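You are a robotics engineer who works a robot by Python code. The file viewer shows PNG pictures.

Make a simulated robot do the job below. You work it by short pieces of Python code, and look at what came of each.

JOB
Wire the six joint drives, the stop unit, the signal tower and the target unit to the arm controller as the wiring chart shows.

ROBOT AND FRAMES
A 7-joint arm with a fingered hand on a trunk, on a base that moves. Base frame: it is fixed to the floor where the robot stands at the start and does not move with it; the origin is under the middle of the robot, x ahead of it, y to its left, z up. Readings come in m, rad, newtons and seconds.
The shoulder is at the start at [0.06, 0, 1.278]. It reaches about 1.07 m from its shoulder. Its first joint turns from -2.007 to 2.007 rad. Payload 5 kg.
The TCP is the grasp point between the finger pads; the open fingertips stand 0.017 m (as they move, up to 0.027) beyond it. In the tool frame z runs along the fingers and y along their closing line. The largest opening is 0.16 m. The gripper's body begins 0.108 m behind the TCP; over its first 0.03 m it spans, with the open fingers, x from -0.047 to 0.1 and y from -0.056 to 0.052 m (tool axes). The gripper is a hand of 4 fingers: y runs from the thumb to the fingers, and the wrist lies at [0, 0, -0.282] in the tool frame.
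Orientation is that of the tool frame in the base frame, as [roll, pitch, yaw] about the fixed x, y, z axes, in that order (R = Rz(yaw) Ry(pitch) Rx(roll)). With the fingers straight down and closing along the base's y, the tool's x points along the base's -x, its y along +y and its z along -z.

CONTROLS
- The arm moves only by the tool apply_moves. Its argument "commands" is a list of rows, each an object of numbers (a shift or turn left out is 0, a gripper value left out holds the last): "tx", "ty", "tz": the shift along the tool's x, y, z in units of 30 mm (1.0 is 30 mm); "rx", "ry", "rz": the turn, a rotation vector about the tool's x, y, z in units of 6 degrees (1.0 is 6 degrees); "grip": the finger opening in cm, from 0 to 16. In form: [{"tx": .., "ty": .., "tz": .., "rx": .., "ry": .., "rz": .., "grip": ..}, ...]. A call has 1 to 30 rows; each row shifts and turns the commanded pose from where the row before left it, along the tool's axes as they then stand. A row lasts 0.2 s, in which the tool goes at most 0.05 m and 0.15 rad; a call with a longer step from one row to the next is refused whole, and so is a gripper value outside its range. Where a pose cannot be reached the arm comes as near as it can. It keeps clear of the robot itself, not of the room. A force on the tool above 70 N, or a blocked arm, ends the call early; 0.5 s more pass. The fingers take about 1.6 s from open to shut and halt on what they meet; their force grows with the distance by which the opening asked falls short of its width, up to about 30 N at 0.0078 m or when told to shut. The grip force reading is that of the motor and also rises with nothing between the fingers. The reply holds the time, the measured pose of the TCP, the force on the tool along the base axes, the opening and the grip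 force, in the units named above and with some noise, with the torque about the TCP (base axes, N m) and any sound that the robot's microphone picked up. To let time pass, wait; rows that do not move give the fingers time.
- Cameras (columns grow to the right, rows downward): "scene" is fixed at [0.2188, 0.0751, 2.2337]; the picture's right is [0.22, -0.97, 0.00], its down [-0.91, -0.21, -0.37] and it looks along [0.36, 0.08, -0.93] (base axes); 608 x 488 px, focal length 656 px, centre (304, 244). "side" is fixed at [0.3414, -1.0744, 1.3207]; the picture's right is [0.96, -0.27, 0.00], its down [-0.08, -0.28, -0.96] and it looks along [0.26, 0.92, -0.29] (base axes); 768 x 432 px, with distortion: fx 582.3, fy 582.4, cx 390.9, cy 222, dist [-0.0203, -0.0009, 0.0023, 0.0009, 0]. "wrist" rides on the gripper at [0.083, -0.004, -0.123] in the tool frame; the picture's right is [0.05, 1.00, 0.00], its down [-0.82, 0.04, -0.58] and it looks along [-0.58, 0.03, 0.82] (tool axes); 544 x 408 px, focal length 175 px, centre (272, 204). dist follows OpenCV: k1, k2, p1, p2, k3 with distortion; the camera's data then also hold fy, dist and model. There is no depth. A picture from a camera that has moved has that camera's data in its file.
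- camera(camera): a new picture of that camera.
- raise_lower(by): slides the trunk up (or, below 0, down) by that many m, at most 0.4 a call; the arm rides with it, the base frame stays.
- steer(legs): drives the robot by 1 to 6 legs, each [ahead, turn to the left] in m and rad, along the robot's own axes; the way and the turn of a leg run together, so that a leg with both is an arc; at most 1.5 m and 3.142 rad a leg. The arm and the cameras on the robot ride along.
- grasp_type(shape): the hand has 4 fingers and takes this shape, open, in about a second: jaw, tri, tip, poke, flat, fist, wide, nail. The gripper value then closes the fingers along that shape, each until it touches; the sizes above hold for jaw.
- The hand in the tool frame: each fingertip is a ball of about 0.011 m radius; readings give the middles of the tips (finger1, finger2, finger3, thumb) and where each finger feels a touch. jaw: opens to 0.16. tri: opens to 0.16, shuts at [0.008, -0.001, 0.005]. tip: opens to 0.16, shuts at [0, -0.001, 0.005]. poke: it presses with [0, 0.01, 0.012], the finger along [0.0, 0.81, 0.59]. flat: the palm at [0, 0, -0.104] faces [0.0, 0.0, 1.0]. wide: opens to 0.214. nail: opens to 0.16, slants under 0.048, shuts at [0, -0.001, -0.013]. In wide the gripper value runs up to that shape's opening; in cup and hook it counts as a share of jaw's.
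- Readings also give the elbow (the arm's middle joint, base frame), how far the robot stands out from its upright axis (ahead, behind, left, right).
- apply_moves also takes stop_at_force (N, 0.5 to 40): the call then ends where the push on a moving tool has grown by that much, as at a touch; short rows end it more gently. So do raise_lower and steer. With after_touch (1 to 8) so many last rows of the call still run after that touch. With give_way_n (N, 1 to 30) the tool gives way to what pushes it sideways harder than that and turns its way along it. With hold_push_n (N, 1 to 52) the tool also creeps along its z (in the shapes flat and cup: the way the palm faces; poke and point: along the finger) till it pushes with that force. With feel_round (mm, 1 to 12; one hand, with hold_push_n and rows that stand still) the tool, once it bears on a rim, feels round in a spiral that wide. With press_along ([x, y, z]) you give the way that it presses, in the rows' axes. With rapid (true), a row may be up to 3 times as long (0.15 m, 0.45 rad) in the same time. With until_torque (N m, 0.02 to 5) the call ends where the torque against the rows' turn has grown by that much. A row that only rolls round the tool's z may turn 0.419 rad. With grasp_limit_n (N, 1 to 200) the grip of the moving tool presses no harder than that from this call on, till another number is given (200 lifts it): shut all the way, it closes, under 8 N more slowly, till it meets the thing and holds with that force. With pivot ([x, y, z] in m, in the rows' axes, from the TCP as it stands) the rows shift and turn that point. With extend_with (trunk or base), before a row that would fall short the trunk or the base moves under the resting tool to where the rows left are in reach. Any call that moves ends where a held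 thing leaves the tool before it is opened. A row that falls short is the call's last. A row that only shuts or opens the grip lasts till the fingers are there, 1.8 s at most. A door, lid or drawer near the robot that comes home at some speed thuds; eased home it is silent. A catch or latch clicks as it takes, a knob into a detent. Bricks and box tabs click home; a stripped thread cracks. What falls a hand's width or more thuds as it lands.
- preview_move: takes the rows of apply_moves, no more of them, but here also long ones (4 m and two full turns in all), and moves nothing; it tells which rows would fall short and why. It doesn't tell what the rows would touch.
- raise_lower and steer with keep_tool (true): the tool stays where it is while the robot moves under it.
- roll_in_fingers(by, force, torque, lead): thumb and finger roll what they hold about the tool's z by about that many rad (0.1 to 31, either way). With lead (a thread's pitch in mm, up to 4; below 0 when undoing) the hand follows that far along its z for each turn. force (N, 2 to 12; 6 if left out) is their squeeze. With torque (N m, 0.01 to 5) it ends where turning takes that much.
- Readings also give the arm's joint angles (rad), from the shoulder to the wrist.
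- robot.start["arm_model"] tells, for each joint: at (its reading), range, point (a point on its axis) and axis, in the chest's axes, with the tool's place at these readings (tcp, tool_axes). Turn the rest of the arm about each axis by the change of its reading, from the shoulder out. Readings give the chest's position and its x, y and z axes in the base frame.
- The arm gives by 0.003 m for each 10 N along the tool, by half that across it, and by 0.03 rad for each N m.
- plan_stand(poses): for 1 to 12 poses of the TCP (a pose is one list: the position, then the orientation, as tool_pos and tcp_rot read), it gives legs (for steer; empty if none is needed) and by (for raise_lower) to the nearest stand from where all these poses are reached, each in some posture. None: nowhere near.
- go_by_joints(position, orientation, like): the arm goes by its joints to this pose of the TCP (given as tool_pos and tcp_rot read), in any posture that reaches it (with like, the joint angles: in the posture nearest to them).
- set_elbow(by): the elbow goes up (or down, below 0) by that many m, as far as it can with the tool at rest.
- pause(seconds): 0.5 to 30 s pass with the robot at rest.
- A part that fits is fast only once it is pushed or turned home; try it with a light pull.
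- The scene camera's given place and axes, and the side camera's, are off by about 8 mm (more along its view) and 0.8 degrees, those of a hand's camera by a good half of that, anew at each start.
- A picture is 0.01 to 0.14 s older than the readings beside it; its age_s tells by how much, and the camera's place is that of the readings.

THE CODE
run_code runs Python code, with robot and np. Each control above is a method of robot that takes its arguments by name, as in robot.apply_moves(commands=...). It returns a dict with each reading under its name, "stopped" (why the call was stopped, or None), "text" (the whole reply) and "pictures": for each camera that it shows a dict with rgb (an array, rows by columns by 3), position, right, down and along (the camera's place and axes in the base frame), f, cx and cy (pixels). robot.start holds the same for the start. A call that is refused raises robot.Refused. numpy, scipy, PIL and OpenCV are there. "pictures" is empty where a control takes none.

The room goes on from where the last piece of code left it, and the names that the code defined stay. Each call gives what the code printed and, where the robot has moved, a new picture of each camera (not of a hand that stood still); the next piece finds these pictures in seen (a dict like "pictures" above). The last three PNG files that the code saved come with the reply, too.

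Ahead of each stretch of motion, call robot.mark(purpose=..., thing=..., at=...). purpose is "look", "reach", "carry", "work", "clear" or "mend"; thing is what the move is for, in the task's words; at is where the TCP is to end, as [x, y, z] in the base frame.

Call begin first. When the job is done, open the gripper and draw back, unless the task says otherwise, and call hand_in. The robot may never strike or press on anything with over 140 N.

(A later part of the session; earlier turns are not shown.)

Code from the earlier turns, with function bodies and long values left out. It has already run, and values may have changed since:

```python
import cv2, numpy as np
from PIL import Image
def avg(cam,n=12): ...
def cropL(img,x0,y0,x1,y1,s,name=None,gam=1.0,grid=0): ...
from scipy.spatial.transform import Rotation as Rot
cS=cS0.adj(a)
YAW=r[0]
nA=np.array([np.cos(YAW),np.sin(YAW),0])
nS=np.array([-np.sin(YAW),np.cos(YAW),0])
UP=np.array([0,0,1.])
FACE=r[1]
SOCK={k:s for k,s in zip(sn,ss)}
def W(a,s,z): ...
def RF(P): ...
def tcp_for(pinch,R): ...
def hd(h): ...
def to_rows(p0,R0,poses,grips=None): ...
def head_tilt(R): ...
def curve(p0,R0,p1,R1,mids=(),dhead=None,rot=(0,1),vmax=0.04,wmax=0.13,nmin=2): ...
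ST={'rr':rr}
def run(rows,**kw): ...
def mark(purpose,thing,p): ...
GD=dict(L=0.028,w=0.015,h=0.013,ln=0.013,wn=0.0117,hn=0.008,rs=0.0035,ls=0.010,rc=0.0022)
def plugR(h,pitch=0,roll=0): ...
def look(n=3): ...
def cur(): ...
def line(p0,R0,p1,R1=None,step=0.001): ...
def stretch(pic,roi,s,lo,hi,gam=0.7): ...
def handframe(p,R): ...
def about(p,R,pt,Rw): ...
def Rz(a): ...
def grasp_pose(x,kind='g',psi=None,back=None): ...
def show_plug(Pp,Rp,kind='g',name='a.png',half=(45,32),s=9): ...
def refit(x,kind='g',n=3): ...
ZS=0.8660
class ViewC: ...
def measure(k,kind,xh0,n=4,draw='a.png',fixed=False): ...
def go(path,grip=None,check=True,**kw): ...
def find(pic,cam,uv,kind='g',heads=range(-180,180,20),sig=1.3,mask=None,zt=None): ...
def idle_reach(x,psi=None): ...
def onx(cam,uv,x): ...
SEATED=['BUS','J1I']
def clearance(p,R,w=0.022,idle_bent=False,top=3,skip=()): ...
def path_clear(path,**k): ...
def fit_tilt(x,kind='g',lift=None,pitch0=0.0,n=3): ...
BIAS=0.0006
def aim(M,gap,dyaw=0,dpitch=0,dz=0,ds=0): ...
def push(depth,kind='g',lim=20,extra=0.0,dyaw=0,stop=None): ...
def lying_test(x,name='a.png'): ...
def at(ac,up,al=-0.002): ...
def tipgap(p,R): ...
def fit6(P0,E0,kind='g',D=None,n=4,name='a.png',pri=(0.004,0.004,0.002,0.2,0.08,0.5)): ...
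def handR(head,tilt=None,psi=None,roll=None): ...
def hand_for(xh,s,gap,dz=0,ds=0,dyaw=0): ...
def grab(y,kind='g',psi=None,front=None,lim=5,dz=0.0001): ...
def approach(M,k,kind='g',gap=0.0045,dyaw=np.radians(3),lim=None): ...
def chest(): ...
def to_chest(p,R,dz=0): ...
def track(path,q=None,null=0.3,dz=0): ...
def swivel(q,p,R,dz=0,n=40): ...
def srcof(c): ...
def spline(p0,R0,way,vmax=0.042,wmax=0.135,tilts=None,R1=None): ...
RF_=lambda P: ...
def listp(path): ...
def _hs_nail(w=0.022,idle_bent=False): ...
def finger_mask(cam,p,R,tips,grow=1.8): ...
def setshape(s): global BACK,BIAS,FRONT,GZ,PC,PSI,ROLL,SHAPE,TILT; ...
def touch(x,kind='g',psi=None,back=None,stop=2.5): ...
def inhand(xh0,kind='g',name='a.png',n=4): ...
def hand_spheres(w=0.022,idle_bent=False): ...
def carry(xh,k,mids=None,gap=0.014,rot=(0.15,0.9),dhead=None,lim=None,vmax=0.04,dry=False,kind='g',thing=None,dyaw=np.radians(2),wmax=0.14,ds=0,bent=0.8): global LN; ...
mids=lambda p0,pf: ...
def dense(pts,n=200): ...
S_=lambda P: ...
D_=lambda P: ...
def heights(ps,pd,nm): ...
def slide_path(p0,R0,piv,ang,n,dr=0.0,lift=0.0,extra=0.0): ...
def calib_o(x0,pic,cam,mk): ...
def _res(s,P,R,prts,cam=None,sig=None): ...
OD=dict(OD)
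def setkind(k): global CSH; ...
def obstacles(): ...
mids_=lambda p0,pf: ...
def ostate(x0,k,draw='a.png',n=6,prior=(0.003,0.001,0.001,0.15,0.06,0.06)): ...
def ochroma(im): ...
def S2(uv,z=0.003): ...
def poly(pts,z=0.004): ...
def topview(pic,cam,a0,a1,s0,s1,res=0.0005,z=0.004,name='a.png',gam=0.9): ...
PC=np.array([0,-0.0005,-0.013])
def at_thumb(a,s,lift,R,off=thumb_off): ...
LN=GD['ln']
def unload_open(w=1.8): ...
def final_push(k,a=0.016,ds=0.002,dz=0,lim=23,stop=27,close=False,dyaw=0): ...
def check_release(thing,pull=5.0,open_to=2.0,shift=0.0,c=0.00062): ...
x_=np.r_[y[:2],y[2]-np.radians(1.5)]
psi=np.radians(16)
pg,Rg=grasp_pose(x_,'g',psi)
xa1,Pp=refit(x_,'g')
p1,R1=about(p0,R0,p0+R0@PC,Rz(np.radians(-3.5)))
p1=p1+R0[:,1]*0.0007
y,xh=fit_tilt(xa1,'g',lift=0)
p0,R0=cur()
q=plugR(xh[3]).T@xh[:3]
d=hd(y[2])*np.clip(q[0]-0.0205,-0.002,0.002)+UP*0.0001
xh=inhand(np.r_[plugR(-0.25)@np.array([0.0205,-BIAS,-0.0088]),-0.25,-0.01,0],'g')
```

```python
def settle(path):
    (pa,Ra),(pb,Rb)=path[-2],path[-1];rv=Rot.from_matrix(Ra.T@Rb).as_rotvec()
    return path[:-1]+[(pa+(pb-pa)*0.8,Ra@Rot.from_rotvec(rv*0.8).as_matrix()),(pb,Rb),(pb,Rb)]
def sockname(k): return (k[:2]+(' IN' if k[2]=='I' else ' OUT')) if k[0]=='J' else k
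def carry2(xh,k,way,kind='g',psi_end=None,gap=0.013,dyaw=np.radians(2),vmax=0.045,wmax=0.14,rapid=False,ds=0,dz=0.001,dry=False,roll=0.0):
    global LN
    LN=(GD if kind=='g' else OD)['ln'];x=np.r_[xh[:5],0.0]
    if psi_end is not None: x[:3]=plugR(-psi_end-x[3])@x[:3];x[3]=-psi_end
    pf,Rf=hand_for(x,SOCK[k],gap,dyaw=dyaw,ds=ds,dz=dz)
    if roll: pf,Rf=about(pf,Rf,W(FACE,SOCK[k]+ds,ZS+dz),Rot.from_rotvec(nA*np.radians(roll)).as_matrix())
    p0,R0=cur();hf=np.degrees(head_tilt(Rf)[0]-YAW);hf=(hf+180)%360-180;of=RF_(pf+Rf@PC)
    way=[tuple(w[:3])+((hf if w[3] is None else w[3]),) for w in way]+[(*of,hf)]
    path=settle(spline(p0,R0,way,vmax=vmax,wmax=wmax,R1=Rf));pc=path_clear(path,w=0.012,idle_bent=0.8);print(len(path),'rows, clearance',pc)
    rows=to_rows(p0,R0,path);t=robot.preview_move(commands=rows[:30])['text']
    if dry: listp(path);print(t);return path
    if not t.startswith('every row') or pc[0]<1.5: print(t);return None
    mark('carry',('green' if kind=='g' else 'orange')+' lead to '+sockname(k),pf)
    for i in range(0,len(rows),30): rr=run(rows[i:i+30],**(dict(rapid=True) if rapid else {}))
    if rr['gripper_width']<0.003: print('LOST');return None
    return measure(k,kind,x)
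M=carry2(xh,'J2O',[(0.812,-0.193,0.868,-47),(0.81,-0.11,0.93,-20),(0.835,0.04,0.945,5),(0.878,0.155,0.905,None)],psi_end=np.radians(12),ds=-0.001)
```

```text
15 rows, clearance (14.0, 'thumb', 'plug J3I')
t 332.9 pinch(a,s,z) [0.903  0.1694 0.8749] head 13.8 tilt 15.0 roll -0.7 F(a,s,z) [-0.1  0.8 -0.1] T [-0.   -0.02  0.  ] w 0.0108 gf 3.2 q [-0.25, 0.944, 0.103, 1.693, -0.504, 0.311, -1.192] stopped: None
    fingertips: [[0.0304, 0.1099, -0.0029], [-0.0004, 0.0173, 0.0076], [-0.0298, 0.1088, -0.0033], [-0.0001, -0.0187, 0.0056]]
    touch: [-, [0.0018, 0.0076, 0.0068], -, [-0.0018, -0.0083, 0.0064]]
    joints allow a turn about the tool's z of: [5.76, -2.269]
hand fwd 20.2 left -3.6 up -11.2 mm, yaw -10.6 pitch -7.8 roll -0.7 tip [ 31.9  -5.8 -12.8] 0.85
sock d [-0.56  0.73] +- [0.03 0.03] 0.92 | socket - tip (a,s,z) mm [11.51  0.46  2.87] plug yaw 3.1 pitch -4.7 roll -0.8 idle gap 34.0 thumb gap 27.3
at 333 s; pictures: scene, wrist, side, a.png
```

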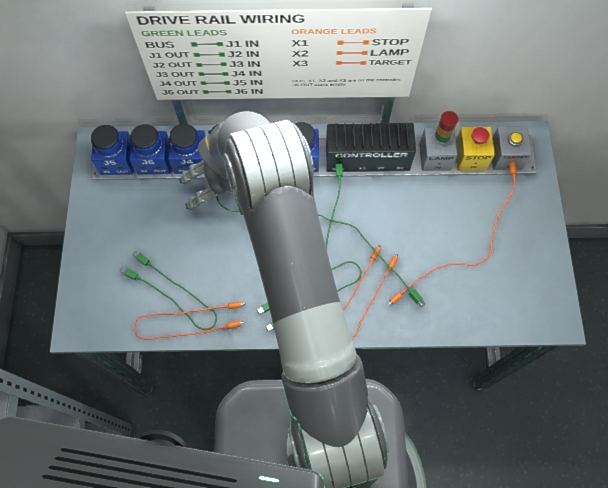

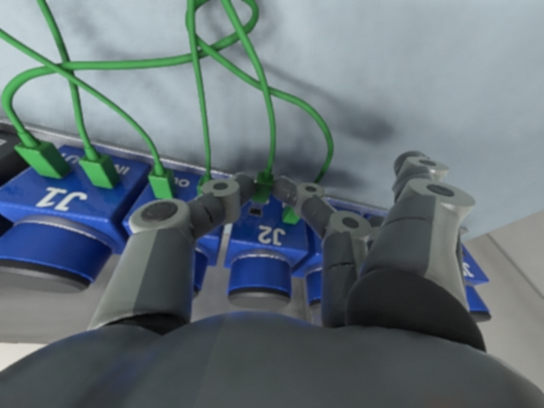

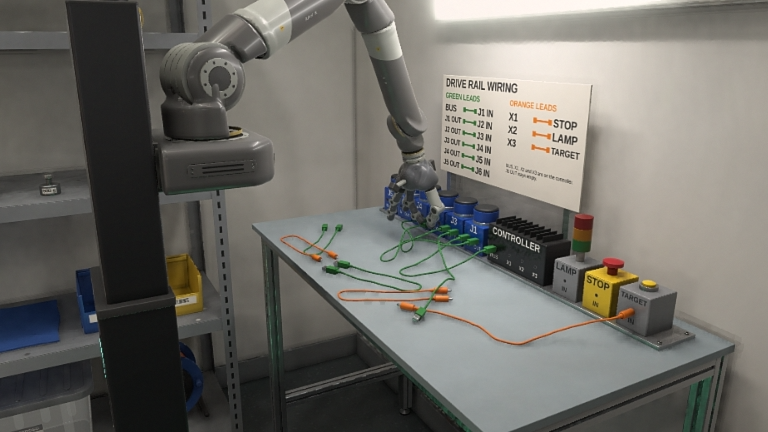

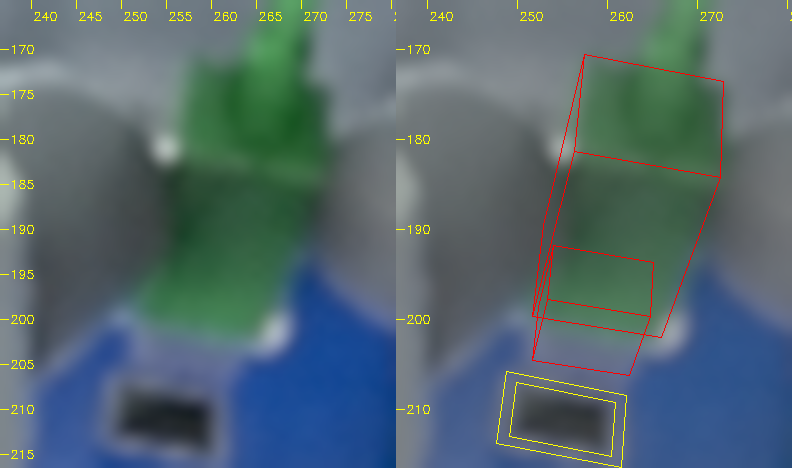

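```python
def servo_in(M,k,kind='g',dyaw=np.radians(2.5),gap=0.0052,depth=0.005,stop=4.2,dz=0.0,lim=None,tol=0.0028,pitchgain=0.75,roll=None,gain=0.85):
    x=M['x'];p0,R0=cur();wp=np.arcsin(M['Rp'][2,0])
    p1,R1=aim(M,gap,dyaw=dyaw,dpitch=wp*(1-pitchgain),dz=dz)
    if roll: p1,R1=about(p1,R1,M['so'],Rot.from_rotvec(nA*np.radians(roll)).as_matrix())
    mark('work',('green' if kind=='g' else 'orange')+' plug into '+sockname(k),p1+nA*(gap+0.011))
    ps=curve(p0,R0,p1,R1,vmax=0.009,nmin=2)
    rr=run(to_rows(p0,R0,ps+[ps[-1]]))
    if rr['gripper_width']<0.003: print('LOST');return None
    M2=measure(k,kind,x,n=2,draw=None)
    if np.abs(M2['off'][1:]).max()>tol: print('OFF');return M2
    p0,R0=cur();g=M2['off'][0];p1=p0+nS*M2['off'][1]*gain+UP*(M2['off'][2]*gain+dz)+nA*max(0,g-0.0035)
    rr=run(to_rows(p0,R0,[(p1,R0)]+line(p1,R0,p1+nA*(min(g,0.0035)+depth),step=0.0014)),stop_at_force=stop,**({} if lim is None else dict(grasp_limit_n=lim)))
    return measure(k,kind,M2['x'],n=2,draw='b.png')
M=measure('J2O','g',M['x'],n=2,draw=None)
if ST['rr']['gripper_width']>0.003: M2=servo_in(M,'J2O',dz=0.0002)
```

```text
hand fwd 20.0 left -3.6 up -11.2 mm, yaw -10.5 pitch -8.0 roll -1.0 tip [ 31.7  -5.8 -12.9] 0.81
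sock d [-0.6   0.74] +- [0.03 0.03] 0.98 | socket - tip (a,s,z) mm [11.69  0.44  2.91] plug yaw 3.2 pitch -4.9 roll -1.1 idle gap 34.0 thumb gap 27.3
t 334.1 pinch(a,s,z) [0.9084 0.1691 0.8756] head 13.2 tilt 18.6 roll -0.9 F(a,s,z) [ 0.6 -0.   0.6] T [ 0.01 -0.    0.02] w 0.0113 gf 3.1 q [-0.304, 0.932, 0.035, 1.733, -0.487, 0.194, -1.11] stopped: None
    fingertips: [[0.0292, 0.1092, -0.0044], [0.0005, 0.0169, 0.0061], [-0.0307, 0.1098, -0.0038], [-0.0001, -0.0187, 0.0056]]
    touch: [-, [0.0026, 0.0079, 0.0058], -, [-0.0023, -0.008, 0.0063]]
    joints allow a turn about the tool's z of: [5.76, -2.443]
hand fwd 19.0 left -3.3 up -10.3 mm, yaw -10.7 pitch -8.4 roll -0.8 tip [ 30.6  -5.5 -12. ] 0.96
sock d [-0.15  1.09] +- [0.07 0.09] 0.9 | socket - tip (a,s,z) mm [ 6.74  0.86 -0.49] plug yaw 2.6 pitch -1.6 roll -0.4 idle gap 28.1 thumb gap 21.9
t 336.1 pinch(a,s,z) [0.9195 0.1701 0.875 ] head 13.2 tilt 18.5 roll -0.9 F(a,s,z) [-1.2 -0.7  1. ] T [-0.01  0.02  0.01] w 0.0116 gf 3.0 q [-0.286, 0.949, 0.052, 1.691, -0.496, 0.227, -1.133] stopped: None
    fingertips: [[0.0292, 0.1092, -0.0044], [-0.0006, 0.0161, 0.0056], [-0.0307, 0.1098, -0.0038], [0.0, -0.0185, 0.0035]]
    touch: [-, [0.0009, 0.0071, 0.0048], -, [0.0, -0.0081, 0.0051]]
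    joints allow a turn about the tool's z of: [5.76, -2.443]
hand fwd 15.9 left -3.0 up -12.1 mm, yaw -7.6 pitch -16.1 roll -6.4 tip [ 27.4  -4.5 -15.4] 1.06
sock d [0.29 0.21] +- [0.14 0.16] 0.67 | socket - tip (a,s,z) mm [-0.91  0.03  2.98] plug yaw 5.6 pitch -9.5 roll -6.4 idle gap 17.2 thumb gap 12.1
at 336 s; pictures: scene, wrist, side, b.png
```

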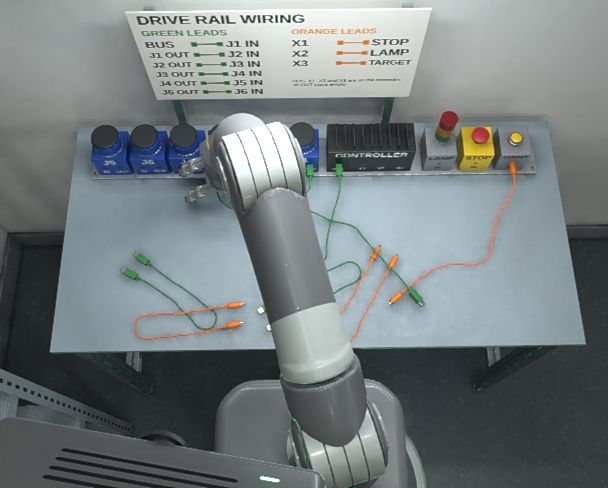

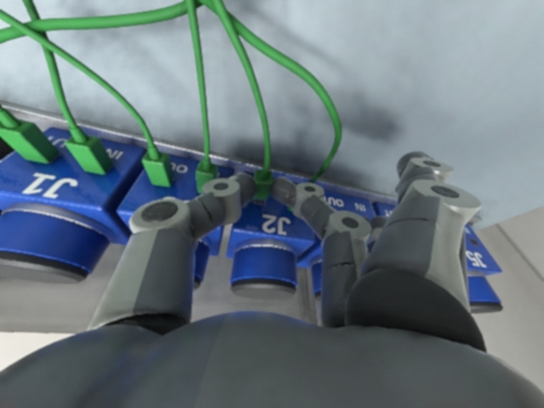

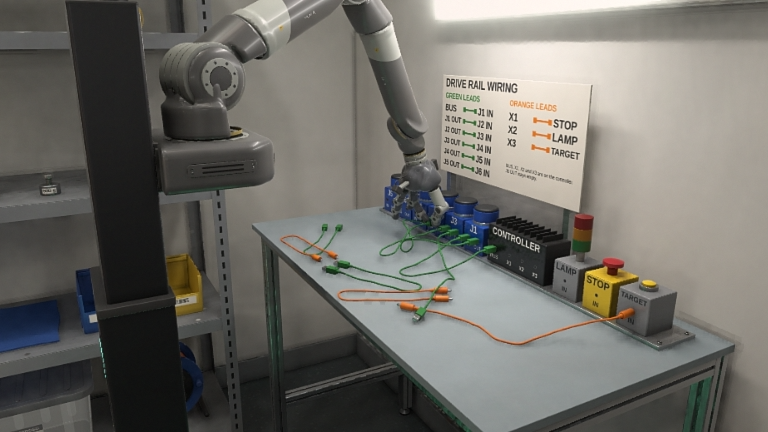

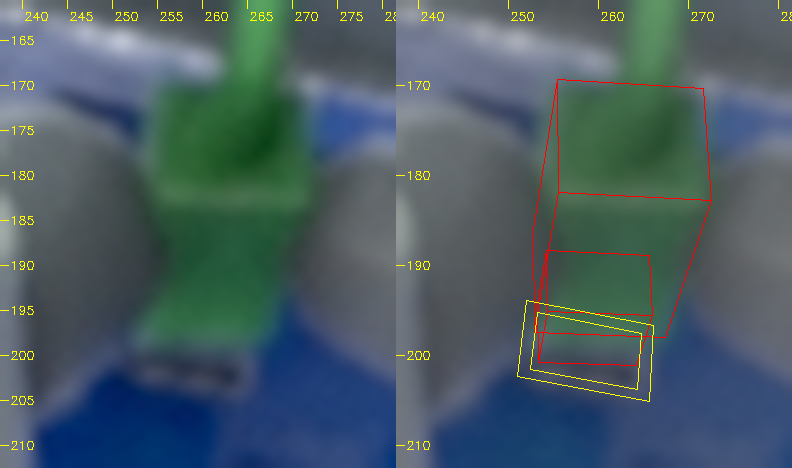

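```python
p0,R0=cur();M3=M2
p1,R1=about(p0,R0,M3['tip'],Rot.from_rotvec(-nS*np.radians(8)).as_matrix());p1,R1=about(p1,R1,M3['tip'],Rz(np.radians(-2)));p1=p1+UP*0.0024-nA*0.003
print(clearance(p1+nA*0.008,R1,w=0.012,idle_bent=0.6))
mark('mend','green plug into J2 OUT',p1)
rr=run(to_rows(p0,R0,[(p0-nA*0.002+UP*0.0003,R0)]+line(p0-nA*0.002,R0,p1,R1,step=0.003)[-2:]+[(p1,R1)]))
M4=measure('J2O','g',M3['x']+np.r_[0,0,0,0,-0.03,0.05],n=3,draw='b.png')
```

```text
[(1.4, 'finger', 'plug J2I'), (5.1, 'finger', 'relief J2I'), (8.3, 'thumbnail', 'J2')]
t 337.5 pinch(a,s,z) [0.9167 0.1705 0.8724] head 11.0 tilt 26.6 roll -2.7 F(a,s,z) [ 0.4  0.7 -0.1] T [-0.07 -0.02 -0.02] w 0.0102 gf 3.2 q [-0.541, 0.953, -0.216, 1.81, -0.374, -0.065, -0.909] stopped: None
    fingertips: [[0.0297, 0.1081, -0.0029], [-0.0006, 0.0161, 0.0056], [-0.0301, 0.1081, -0.0031], [0.001, -0.0171, 0.004]]
    touch: [-, [0.0, 0.0078, 0.005], -, [0.0003, -0.008, 0.0046]]
    joints allow a turn about the tool's z of: [5.934, -4.014]
hand fwd 14.7 left -3.0 up -11.5 mm, yaw -8.5 pitch -17.9 roll -9.4 tip [ 26.   -4.7 -15.2] 1.11
sock d [-0.25  0.52] +- [0.13 0.13] 1.21 | socket - tip (a,s,z) mm [ 1.53 -0.18  1.16] plug yaw 2.7 pitch -2.9 roll -9.8 idle gap 18.3 thumb gap 16.5
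at 338 s; pictures: scene, wrist, side, b.png
```

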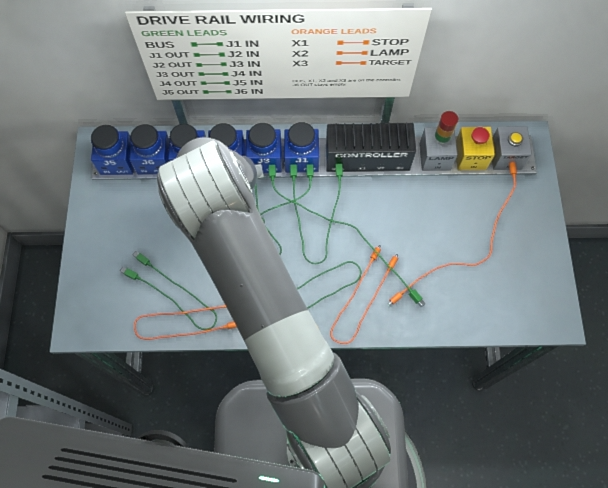

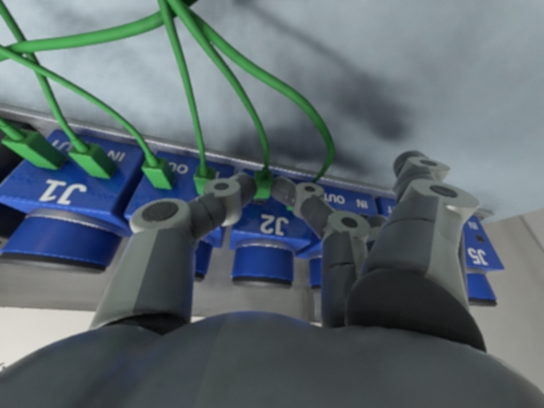

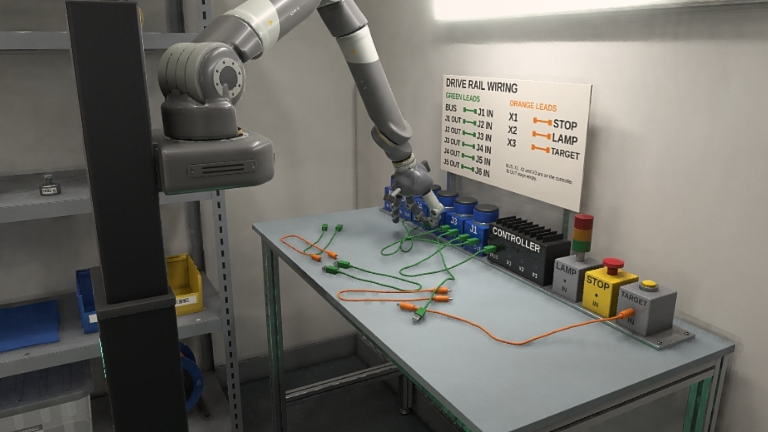

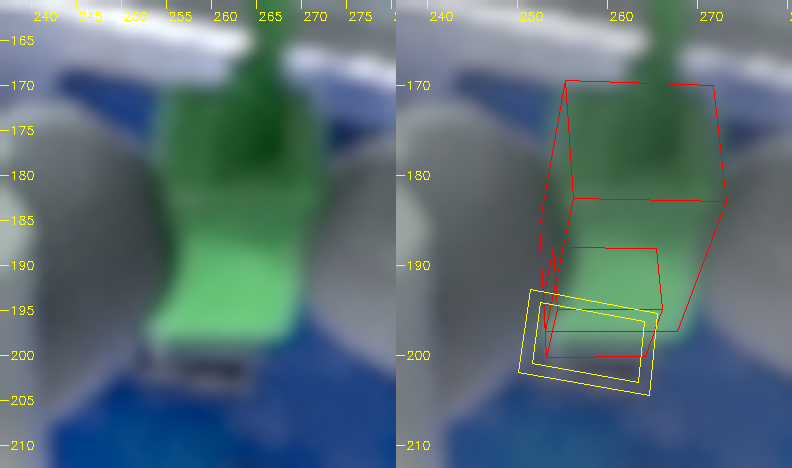

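```python
p0,R0=cur()
p1,R1=about(p0,R0,M4['tip'],Rot.from_rotvec(nA*np.radians(9.5)).as_matrix());p1=p1+UP*0.0015-nS*0.0002-nA*0.0005
print(clearance(p1+nA*0.009,R1,w=0.012,idle_bent=0.6))
ps=[about(p0,R0,M4['tip'],Rot.from_rotvec(nA*np.radians(u)).as_matrix()) for u in(2.5,7)]+[(p1,R1),(p1,R1)]
rr=run(to_rows(p0,R0,ps))
M5=measure('J2O','g',M4['x'],n=3,draw='b.png')
```

```text
[(4.6, 'thumb', 'plug J3I'), (5.1, 'finger', 'plug J2I'), (5.8, 'thumbnail', 'J2')]
t 338.6 pinch(a,s,z) [0.9158 0.1692 0.8736] head 10.7 tilt 28.5 roll 7.0 F(a,s,z) [-0.6  1.   0.4] T [-0.    0.03  0.  ] w 0.0101 gf 2.3 q [-0.298, 0.93, -0.021, 1.852, -0.428, -0.19, -0.899] stopped: None
    fingertips: [[0.0307, 0.1097, -0.0022], [-0.0006, 0.0161, 0.0056], [-0.0305, 0.1089, -0.0036], [0.001, -0.0171, 0.004]]
    touch: [-, [0.0005, 0.0076, 0.0052], -, [0.0001, -0.0079, 0.0049]]
    joints allow a turn about the tool's z of: [6.109, -4.014]
hand fwd 14.5 left -3.0 up -11.6 mm, yaw -8.1 pitch -17.8 roll -10.0 tip [ 25.8  -4.6 -15.3] 1.2
sock d [-0.9   0.82] +- [0.13 0.15] 0.82 | socket - tip (a,s,z) mm [2.74 0.27 1.  ] plug yaw 3.2 pitch -2.6 roll -0.8 idle gap 18.5 thumb gap 17.7
at 339 s; pictures: scene, wrist, side, b.png
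```

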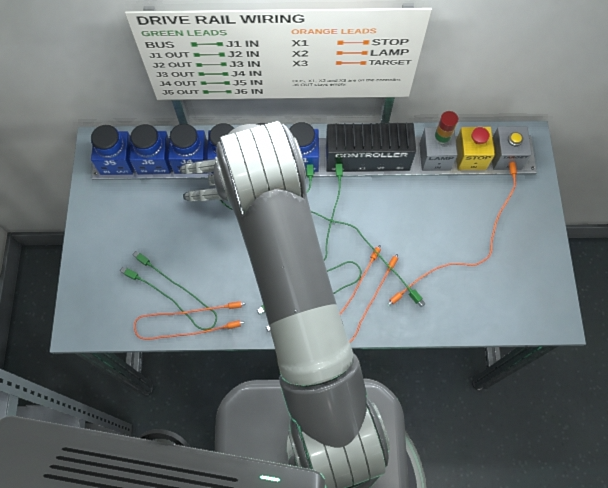

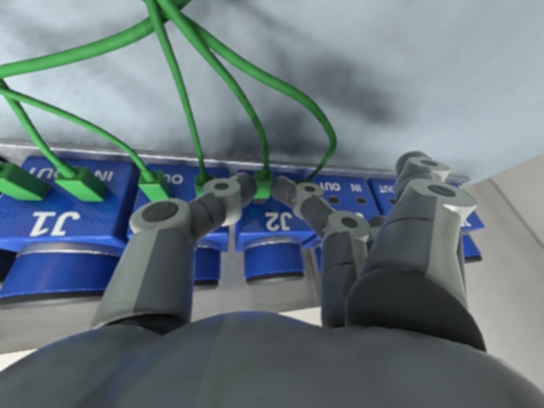

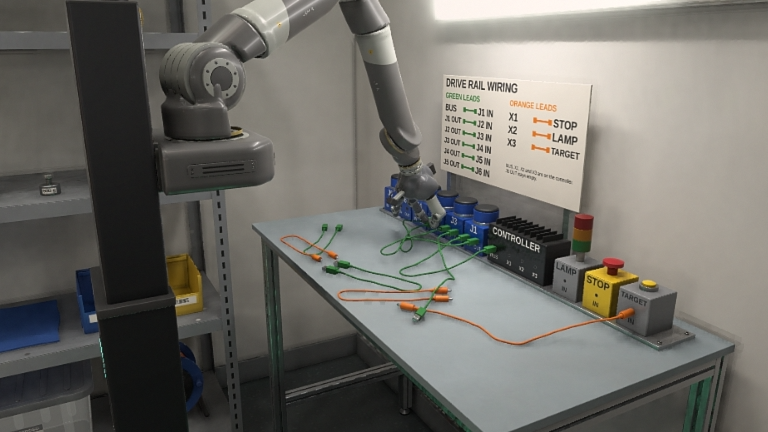

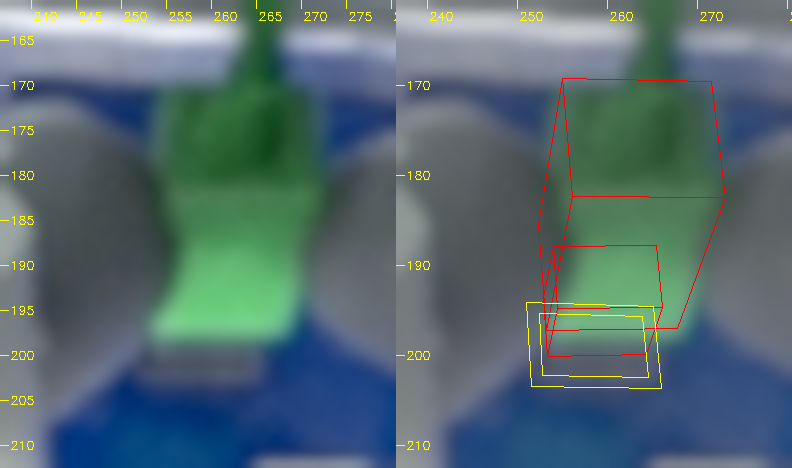

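```python
p0,R0=cur()
mark('work','green plug into J2 OUT',p0+nA*0.008)
rr=run(to_rows(p0,R0,line(p0,R0,p0+nA*0.0075+UP*0.0001,step=0.0013)),stop_at_force=4.2,grasp_limit_n=6)
M6=measure('J2O','g',M5['x'],n=3,draw='b.png')
```

```text
t 340.3 pinch(a,s,z) [0.9214 0.1708 0.8746] head 10.7 tilt 28.4 roll 7.2 F(a,s,z) [-2.5 -0.9  0.9] T [ 0.    0.02 -0.01] w 0.0098 gf 5.2 q [-0.281, 0.935, -0.003, 1.831, -0.447, -0.168, -0.902] stopped: None
    fingertips: [[0.0304, 0.1064, -0.0018], [-0.0002, 0.0148, 0.0061], [-0.0303, 0.106, -0.0005], [0.001, -0.0171, 0.004]]
    touch: [-, [-0.0006, 0.0074, 0.0048], -, [-0.0002, -0.0088, 0.005]]
    joints allow a turn about the tool's z of: [6.109, -4.014]
hand fwd 12.4 left -3.3 up -11.8 mm, yaw -9.1 pitch -20.0 roll -7.9 tip [ 23.5  -5.1 -15.9] 0.95
sock d [ 1.1  -0.22] +- [0.72 0.49] 0.86 | socket - tip (a,s,z) mm [-1.13  1.53 -0.45] plug yaw 2.6 pitch -5.0 roll 1.7 idle gap 10.9 thumb gap 11.9
at 340 s; pictures: scene, wrist, side, b.png
```

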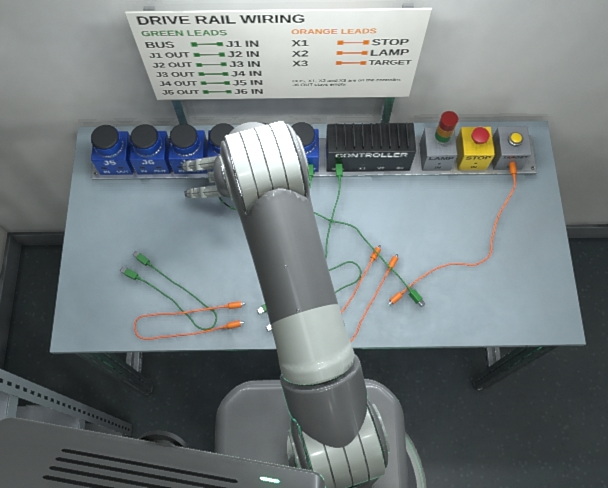

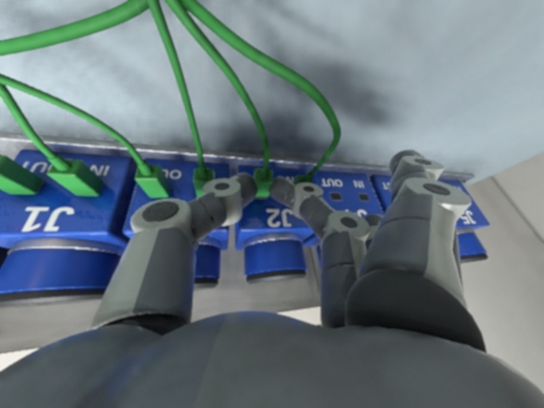

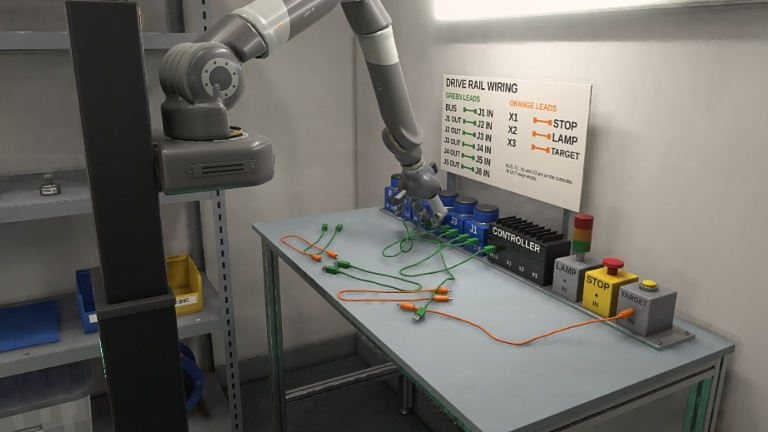

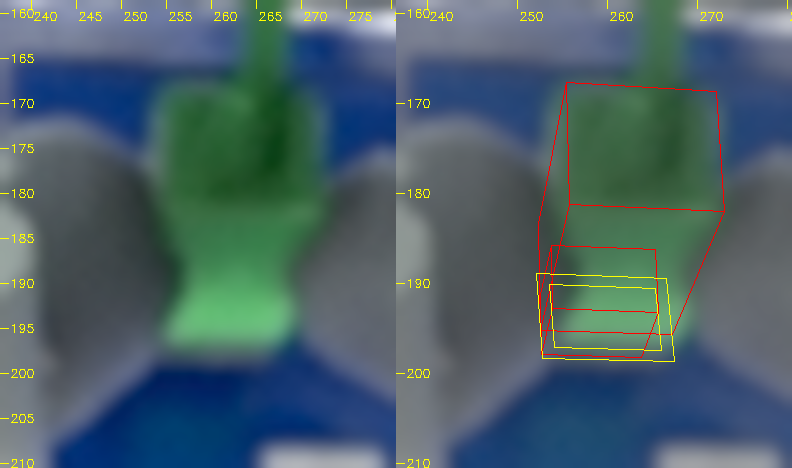

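```python
p0,R0=cur()
p1=p0+nA*0.0085-UP*0.0014+nS*0.0008
rr=run(to_rows(p0,R0,line(p0,R0,p1,step=0.0012)),stop_at_force=10,grasp_limit_n=12)
M7=measure('J2O','g',M6['x'],n=3,draw='b.png');print(clearance(ST['p'],ST['R'],w=0.011,idle_bent=True))
```

```text
t 342.1 pinch(a,s,z) [0.9262 0.1702 0.8737] head 10.8 tilt 28.2 roll 7.0 F(a,s,z) [-10.4  -2.1   2. ] T [-0.05  0.03 -0.01] w 0.0098 gf 12.2 q [-0.269, 0.944, 0.009, 1.812, -0.461, -0.147, -0.908] stopped: None
    fingertips: [[0.0302, 0.095, 0.0049], [0.0, 0.0137, 0.0051], [-0.0306, 0.0947, 0.0041], [-0.0002, -0.0167, 0.0045]]
    touch: [-, [-0.0002, 0.0077, 0.0043], -, [0.0001, -0.0078, 0.0042]]
    joints allow a turn about the tool's z of: [6.109, -4.014]
hand fwd 11.7 left -3.2 up -11.1 mm, yaw -9.0 pitch -19.7 roll -6.4 tip [ 22.9  -5.  -15.1] 1.03
sock d [2.05 0.15] +- [1.64 1.08] 0.66 | socket - tip (a,s,z) mm [-4.4   3.12  1.12] plug yaw 2.6 pitch -4.9 roll 3.0 idle gap 2.2 thumb gap 6.5
[(2.2, 'idle_front', 'J4'), (4.5, 'thumb', 'plug J3I'), (4.9, 'finger', 'plug J2I')]
at 342 s; pictures: scene, wrist, side, b.png
```

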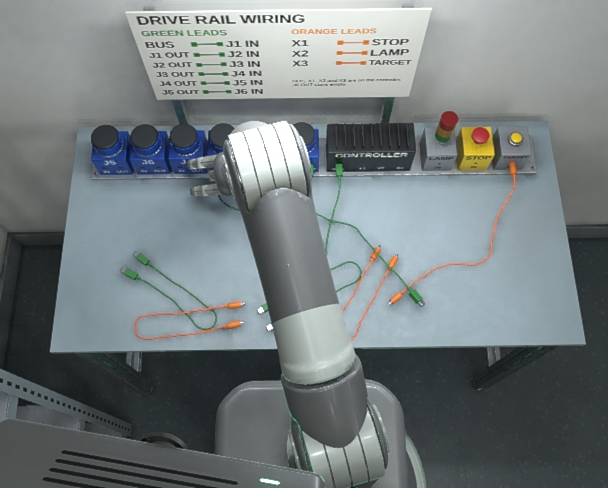

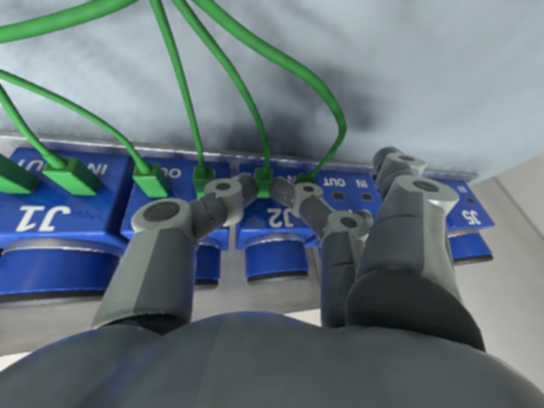

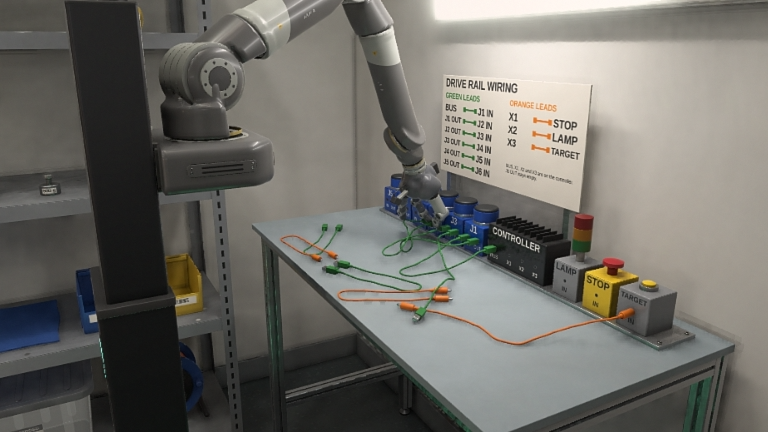

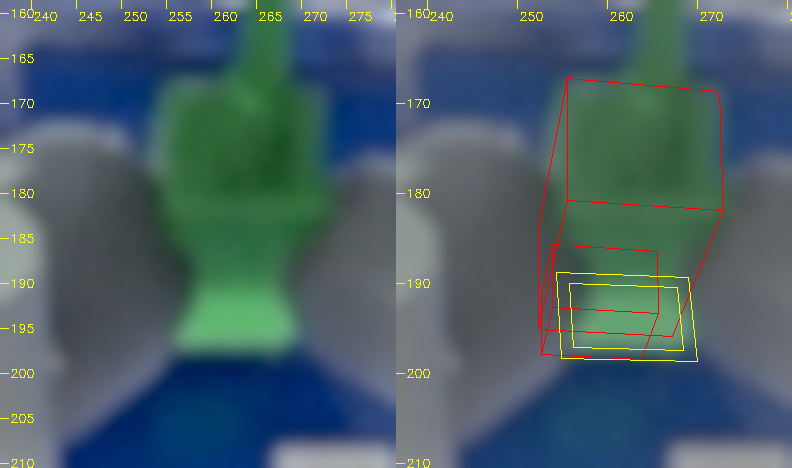

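```python
def poseR(head,tilt,roll): return handR(YAW+np.radians(head),tilt=np.radians(tilt),psi=0,roll=np.radians(roll))
Rn=poseR(12.5,26,2.5);pn=tcp_for(W(0.9165,0.1700,0.8748),Rn)
print(clearance(pn,Rn,w=0.018,idle_bent=0.3),clearance(pn+nA*0.007-UP*0.001,Rn,w=0.011,idle_bent=True))
mark('mend','green plug into J2 OUT',pn)
p0,R0=cur();F=RF(ST['rr']['contact_force']);d=nA*F[0]*0.00055+nS*F[1]*0.0004+UP*F[2]*0.00015
rr=run(to_rows(p0,R0,[(p0+d*0.55,R0),(p0+d,R0)]))
rr=run([dict(grip=1.8)],grasp_limit_n=200)
p0,R0=cur();ps=curve(p0,R0,pn,Rn,vmax=0.005,wmax=0.05)
rr=run(to_rows(p0,R0,ps+[ps[-1]]))
o,Fh=handframe(ST['p'],ST['R']);Pf=W(FACE-0.007,SOCK['J2O']-0.0005,ZS+0.0008);Rp=plugR(YAW+np.radians(2.6),np.radians(-3));E=Rot.from_matrix(Fh.T@Rp).as_euler('ZYX')
M8=measure('J2O','g',np.r_[Fh.T@(Pf-o),E[0],-E[1],E[2]],n=5,draw='b.png')
```

```text
[(4.7, 'thumb', 'plug J3I'), (5.5, 'finger', 'plug J2I'), (7.2, 'finger', 'relief J2I')] [(4.1, 'finger', 'plug J2I'), (6.6, 'thumb', 'plug J3I'), (6.8, 'thumbnail', 'J2')]
t 342.8 pinch(a,s,z) [0.9257 0.169  0.8725] head 10.7 tilt 28.5 roll 7.0 F(a,s,z) [-1.5 -0.9  0. ] T [-0.03 -0.03  0.01] w 0.0097 gf 12.0 q [-0.276, 0.941, 0.0, 1.82, -0.452, -0.162, -0.904] stopped: None
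    fingertips: [[0.0302, 0.095, 0.0049], [0.0, 0.0137, 0.0051], [-0.0306, 0.0947, 0.0041], [-0.0002, -0.0167, 0.0045]]
    touch: [-, [0.0008, 0.0086, 0.0051], -, [0.0006, -0.0079, 0.0041]]
    joints allow a turn about the tool's z of: [6.109, -4.014]
t 343.8 pinch(a,s,z) [0.9259 0.1715 0.8746] head 10.7 tilt 28.5 roll 7.1 F(a,s,z) [-0.4 -0.3 -0.4] T [ 0.02 -0.01  0.01] w 0.0153 gf 0.0 q [-0.278, 0.941, 0.0, 1.82, -0.452, -0.162, -0.904] stopped: None
    mean force: [-0.65, -1.1, 0.08]
    fingertips: [[0.0302, 0.095, 0.0049], [0.0, 0.018, 0.0062], [-0.0306, 0.0947, 0.0041], [0.0003, -0.0207, 0.0046]]
    joints allow a turn about the tool's z of: [6.109, -4.014]
t 345.0 pinch(a,s,z) [0.9177 0.1687 0.8733] head 12.5 tilt 25.8 roll 2.7 F(a,s,z) [ 0.4 -0.8  0.7] T [-0.04 -0.02 -0.01] w 0.0164 gf 0.0 q [-0.342, 0.932, -0.044, 1.81, -0.476, -0.07, -0.935] stopped: None
    fingertips: [[0.0302, 0.1098, -0.0042], [0.0, 0.018, 0.0062], [-0.0296, 0.1112, -0.0038], [0.0003, -0.0213, 0.0041]]
    joints allow a turn about the tool's z of: [6.109, -4.014]
hand fwd 16.6 left -3.8 up -8.6 mm, yaw -8.8 pitch -4.9 roll -6.7 tip [28.4 -5.6 -9.6] 2.03
sock d [1.48 0.52] +- [0.22 0.26] 0.54 | socket - tip (a,s,z) mm [ 0.05  3.89 -4.83] plug yaw 3.1 pitch 8.4 roll -2.0 idle gap 21.4 thumb gap 14.0
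at 345 s; pictures: scene, wrist, side, b.png
```

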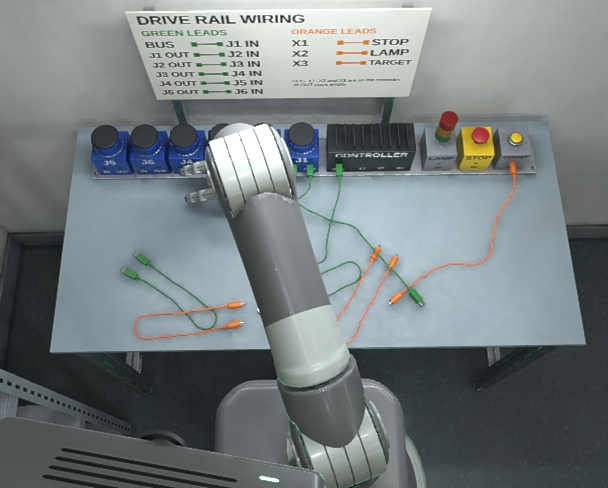

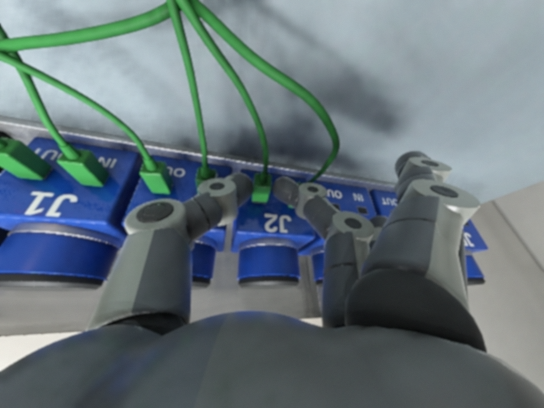

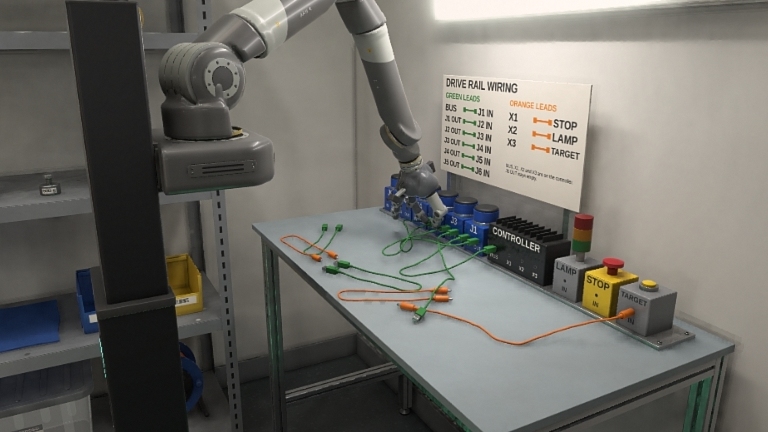

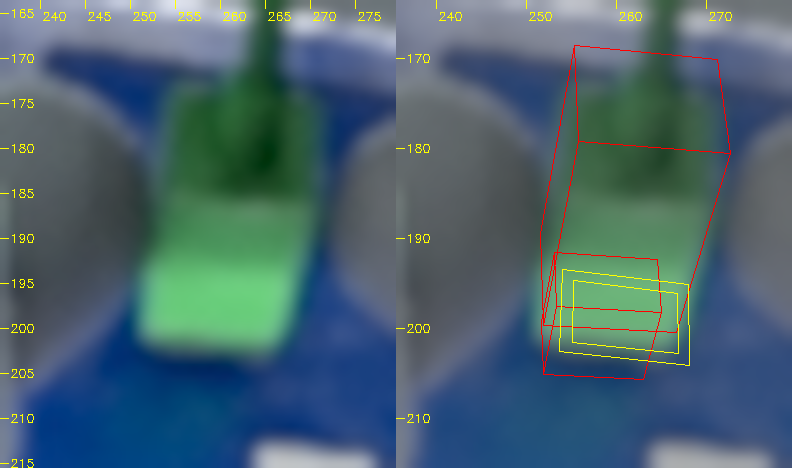

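```python
p0,R0=cur()
rr=run(to_rows(p0,R0,[(p0-UP*0.0006+nA*0.0005,R0)])+[dict(grip=0.0)],grasp_limit_n=23)
rr=final_push('J2O',a=0.0172,ds=0.002,dz=-0.0013)
pic,cam=look(3);Image.fromarray(stretch(pic,(235,160,290,215),9,10,190)).save('a.png')
```

```text
t 347.0 pinch(a,s,z) [0.9167 0.1699 0.8724] head 12.5 tilt 25.8 roll 2.7 F(a,s,z) [ 1.7 -1.1  0.3] T [ 0.01  0.03 -0.05] w 0.0117 gf 22.8 q [-0.342, 0.934, -0.044, 1.808, -0.475, -0.07, -0.935] stopped: None
    fingertips: [[0.0303, 0.0991, 0.0026], [-0.0004, 0.0148, 0.0049], [-0.0299, 0.1055, 0.0007], [0.0003, -0.0163, 0.0037]]
    touch: [-, [0.0014, 0.0082, 0.0044], -, [-0.0007, -0.0074, 0.0044]]
    joints allow a turn about the tool's z of: [6.109, -4.014]
t 349.9 pinch(a,s,z) [0.9248 0.1701 0.8723] head 12.4 tilt 25.4 roll 2.3 F(a,s,z) [-16.1  -4.7   0.6] T [-0.    0.04 -0.12] w 0.0124 gf 22.8 q [-0.321, 0.949, -0.021, 1.77, -0.497, -0.028, -0.949] stopped: None
    fingertips: [[0.0293, 0.0944, 0.0052], [-0.0004, 0.0148, 0.0049], [-0.0299, 0.1055, 0.0007], [-0.0003, -0.0158, 0.0027]]
    touch: [-, [0.0007, 0.0088, 0.0038], -, [-0.0014, -0.0067, 0.0041]]
    joints allow a turn about the tool's z of: [6.109, -4.014]
    heard: snap
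heard snap
at 350 s; pictures: scene, wrist, side, a.png
```

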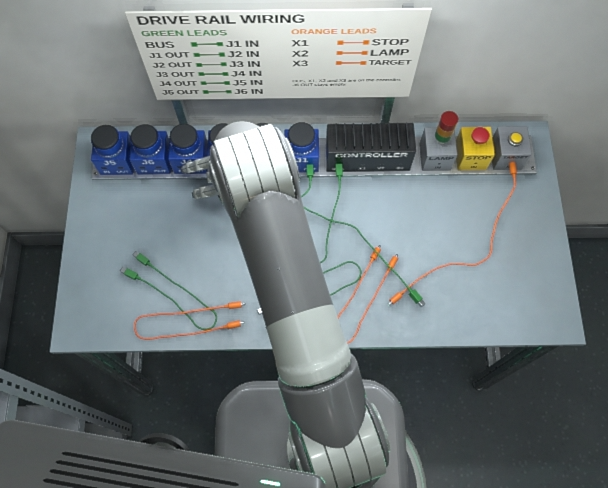

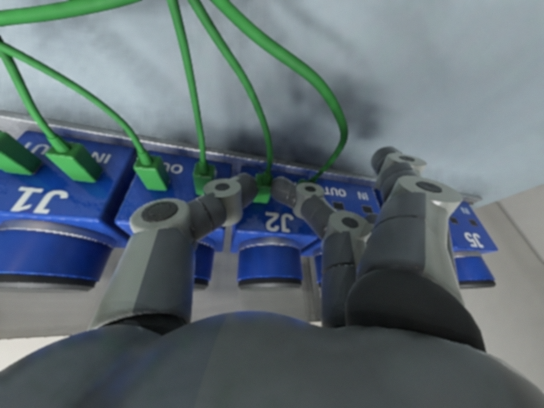

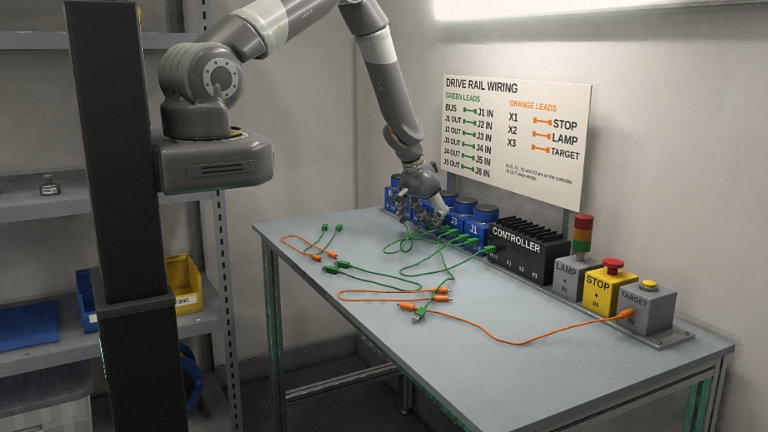

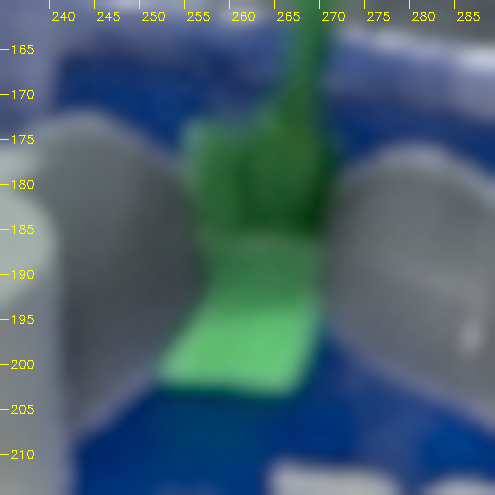

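```python
ok=check_release('green lead in J2 OUT',pull=5.5,open_to=1.8,shift=-0.0003,c=0.00058);print(ok)
if ok: SEATED.append('J2O')
pS=avg('scene',24);pD=avg('side',24)
topview(pS,cS,0.52,0.96,-0.42,0.16)
cropL(pD['f32'],390,290,450,330,16,'b.png',gam=0.9,grid=10)
cropL(pS['f32'],385,275,435,315,20,'c.png',gam=0.9,grid=10)
```

```text
t 350.8 pinch(a,s,z) [0.9237 0.1706 0.8717] head 12.4 tilt 26.0 roll 2.5 F(a,s,z) [ 4.5 -0.9  0.8] T [ 0.01 -0.01 -0.09] w 0.0121 gf 23.4 q [-0.342, 0.942, -0.044, 1.791, -0.48, -0.065, -0.935] stopped: None
    fingertips: [[0.0293, 0.0944, 0.0052], [-0.0004, 0.0148, 0.0049], [-0.0299, 0.1055, 0.0007], [0.0008, -0.0166, 0.0024]]
    touch: [-, [0.0013, 0.0082, 0.0055], -, [-0.0006, -0.0075, 0.0048]]
    joints allow a turn about the tool's z of: [6.109, -4.014]
pull 4.5 N, moved 2.1 mm
t 352.2 pinch(a,s,z) [0.9235 0.1694 0.8725] head 12.6 tilt 26.0 roll 2.5 F(a,s,z) [ 0.6 -0.   0.5] T [-0.02  0.   -0.01] w 0.0166 gf 0.0 q [-0.333, 0.942, -0.037, 1.791, -0.487, -0.059, -0.939] stopped: None
    fingertips: [[0.0293, 0.0944, 0.0052], [-0.0002, 0.0179, 0.0067], [-0.0299, 0.1055, 0.0007], [0.0003, -0.0201, 0.0038]]
    touch: [-, [0.0005, 0.0164, 0.0044], -, -]
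    joints allow a turn about the tool's z of: [6.109, -4.014]
True
at 352 s; pictures: scene, wrist, side, a.png, b.png, c.png
```

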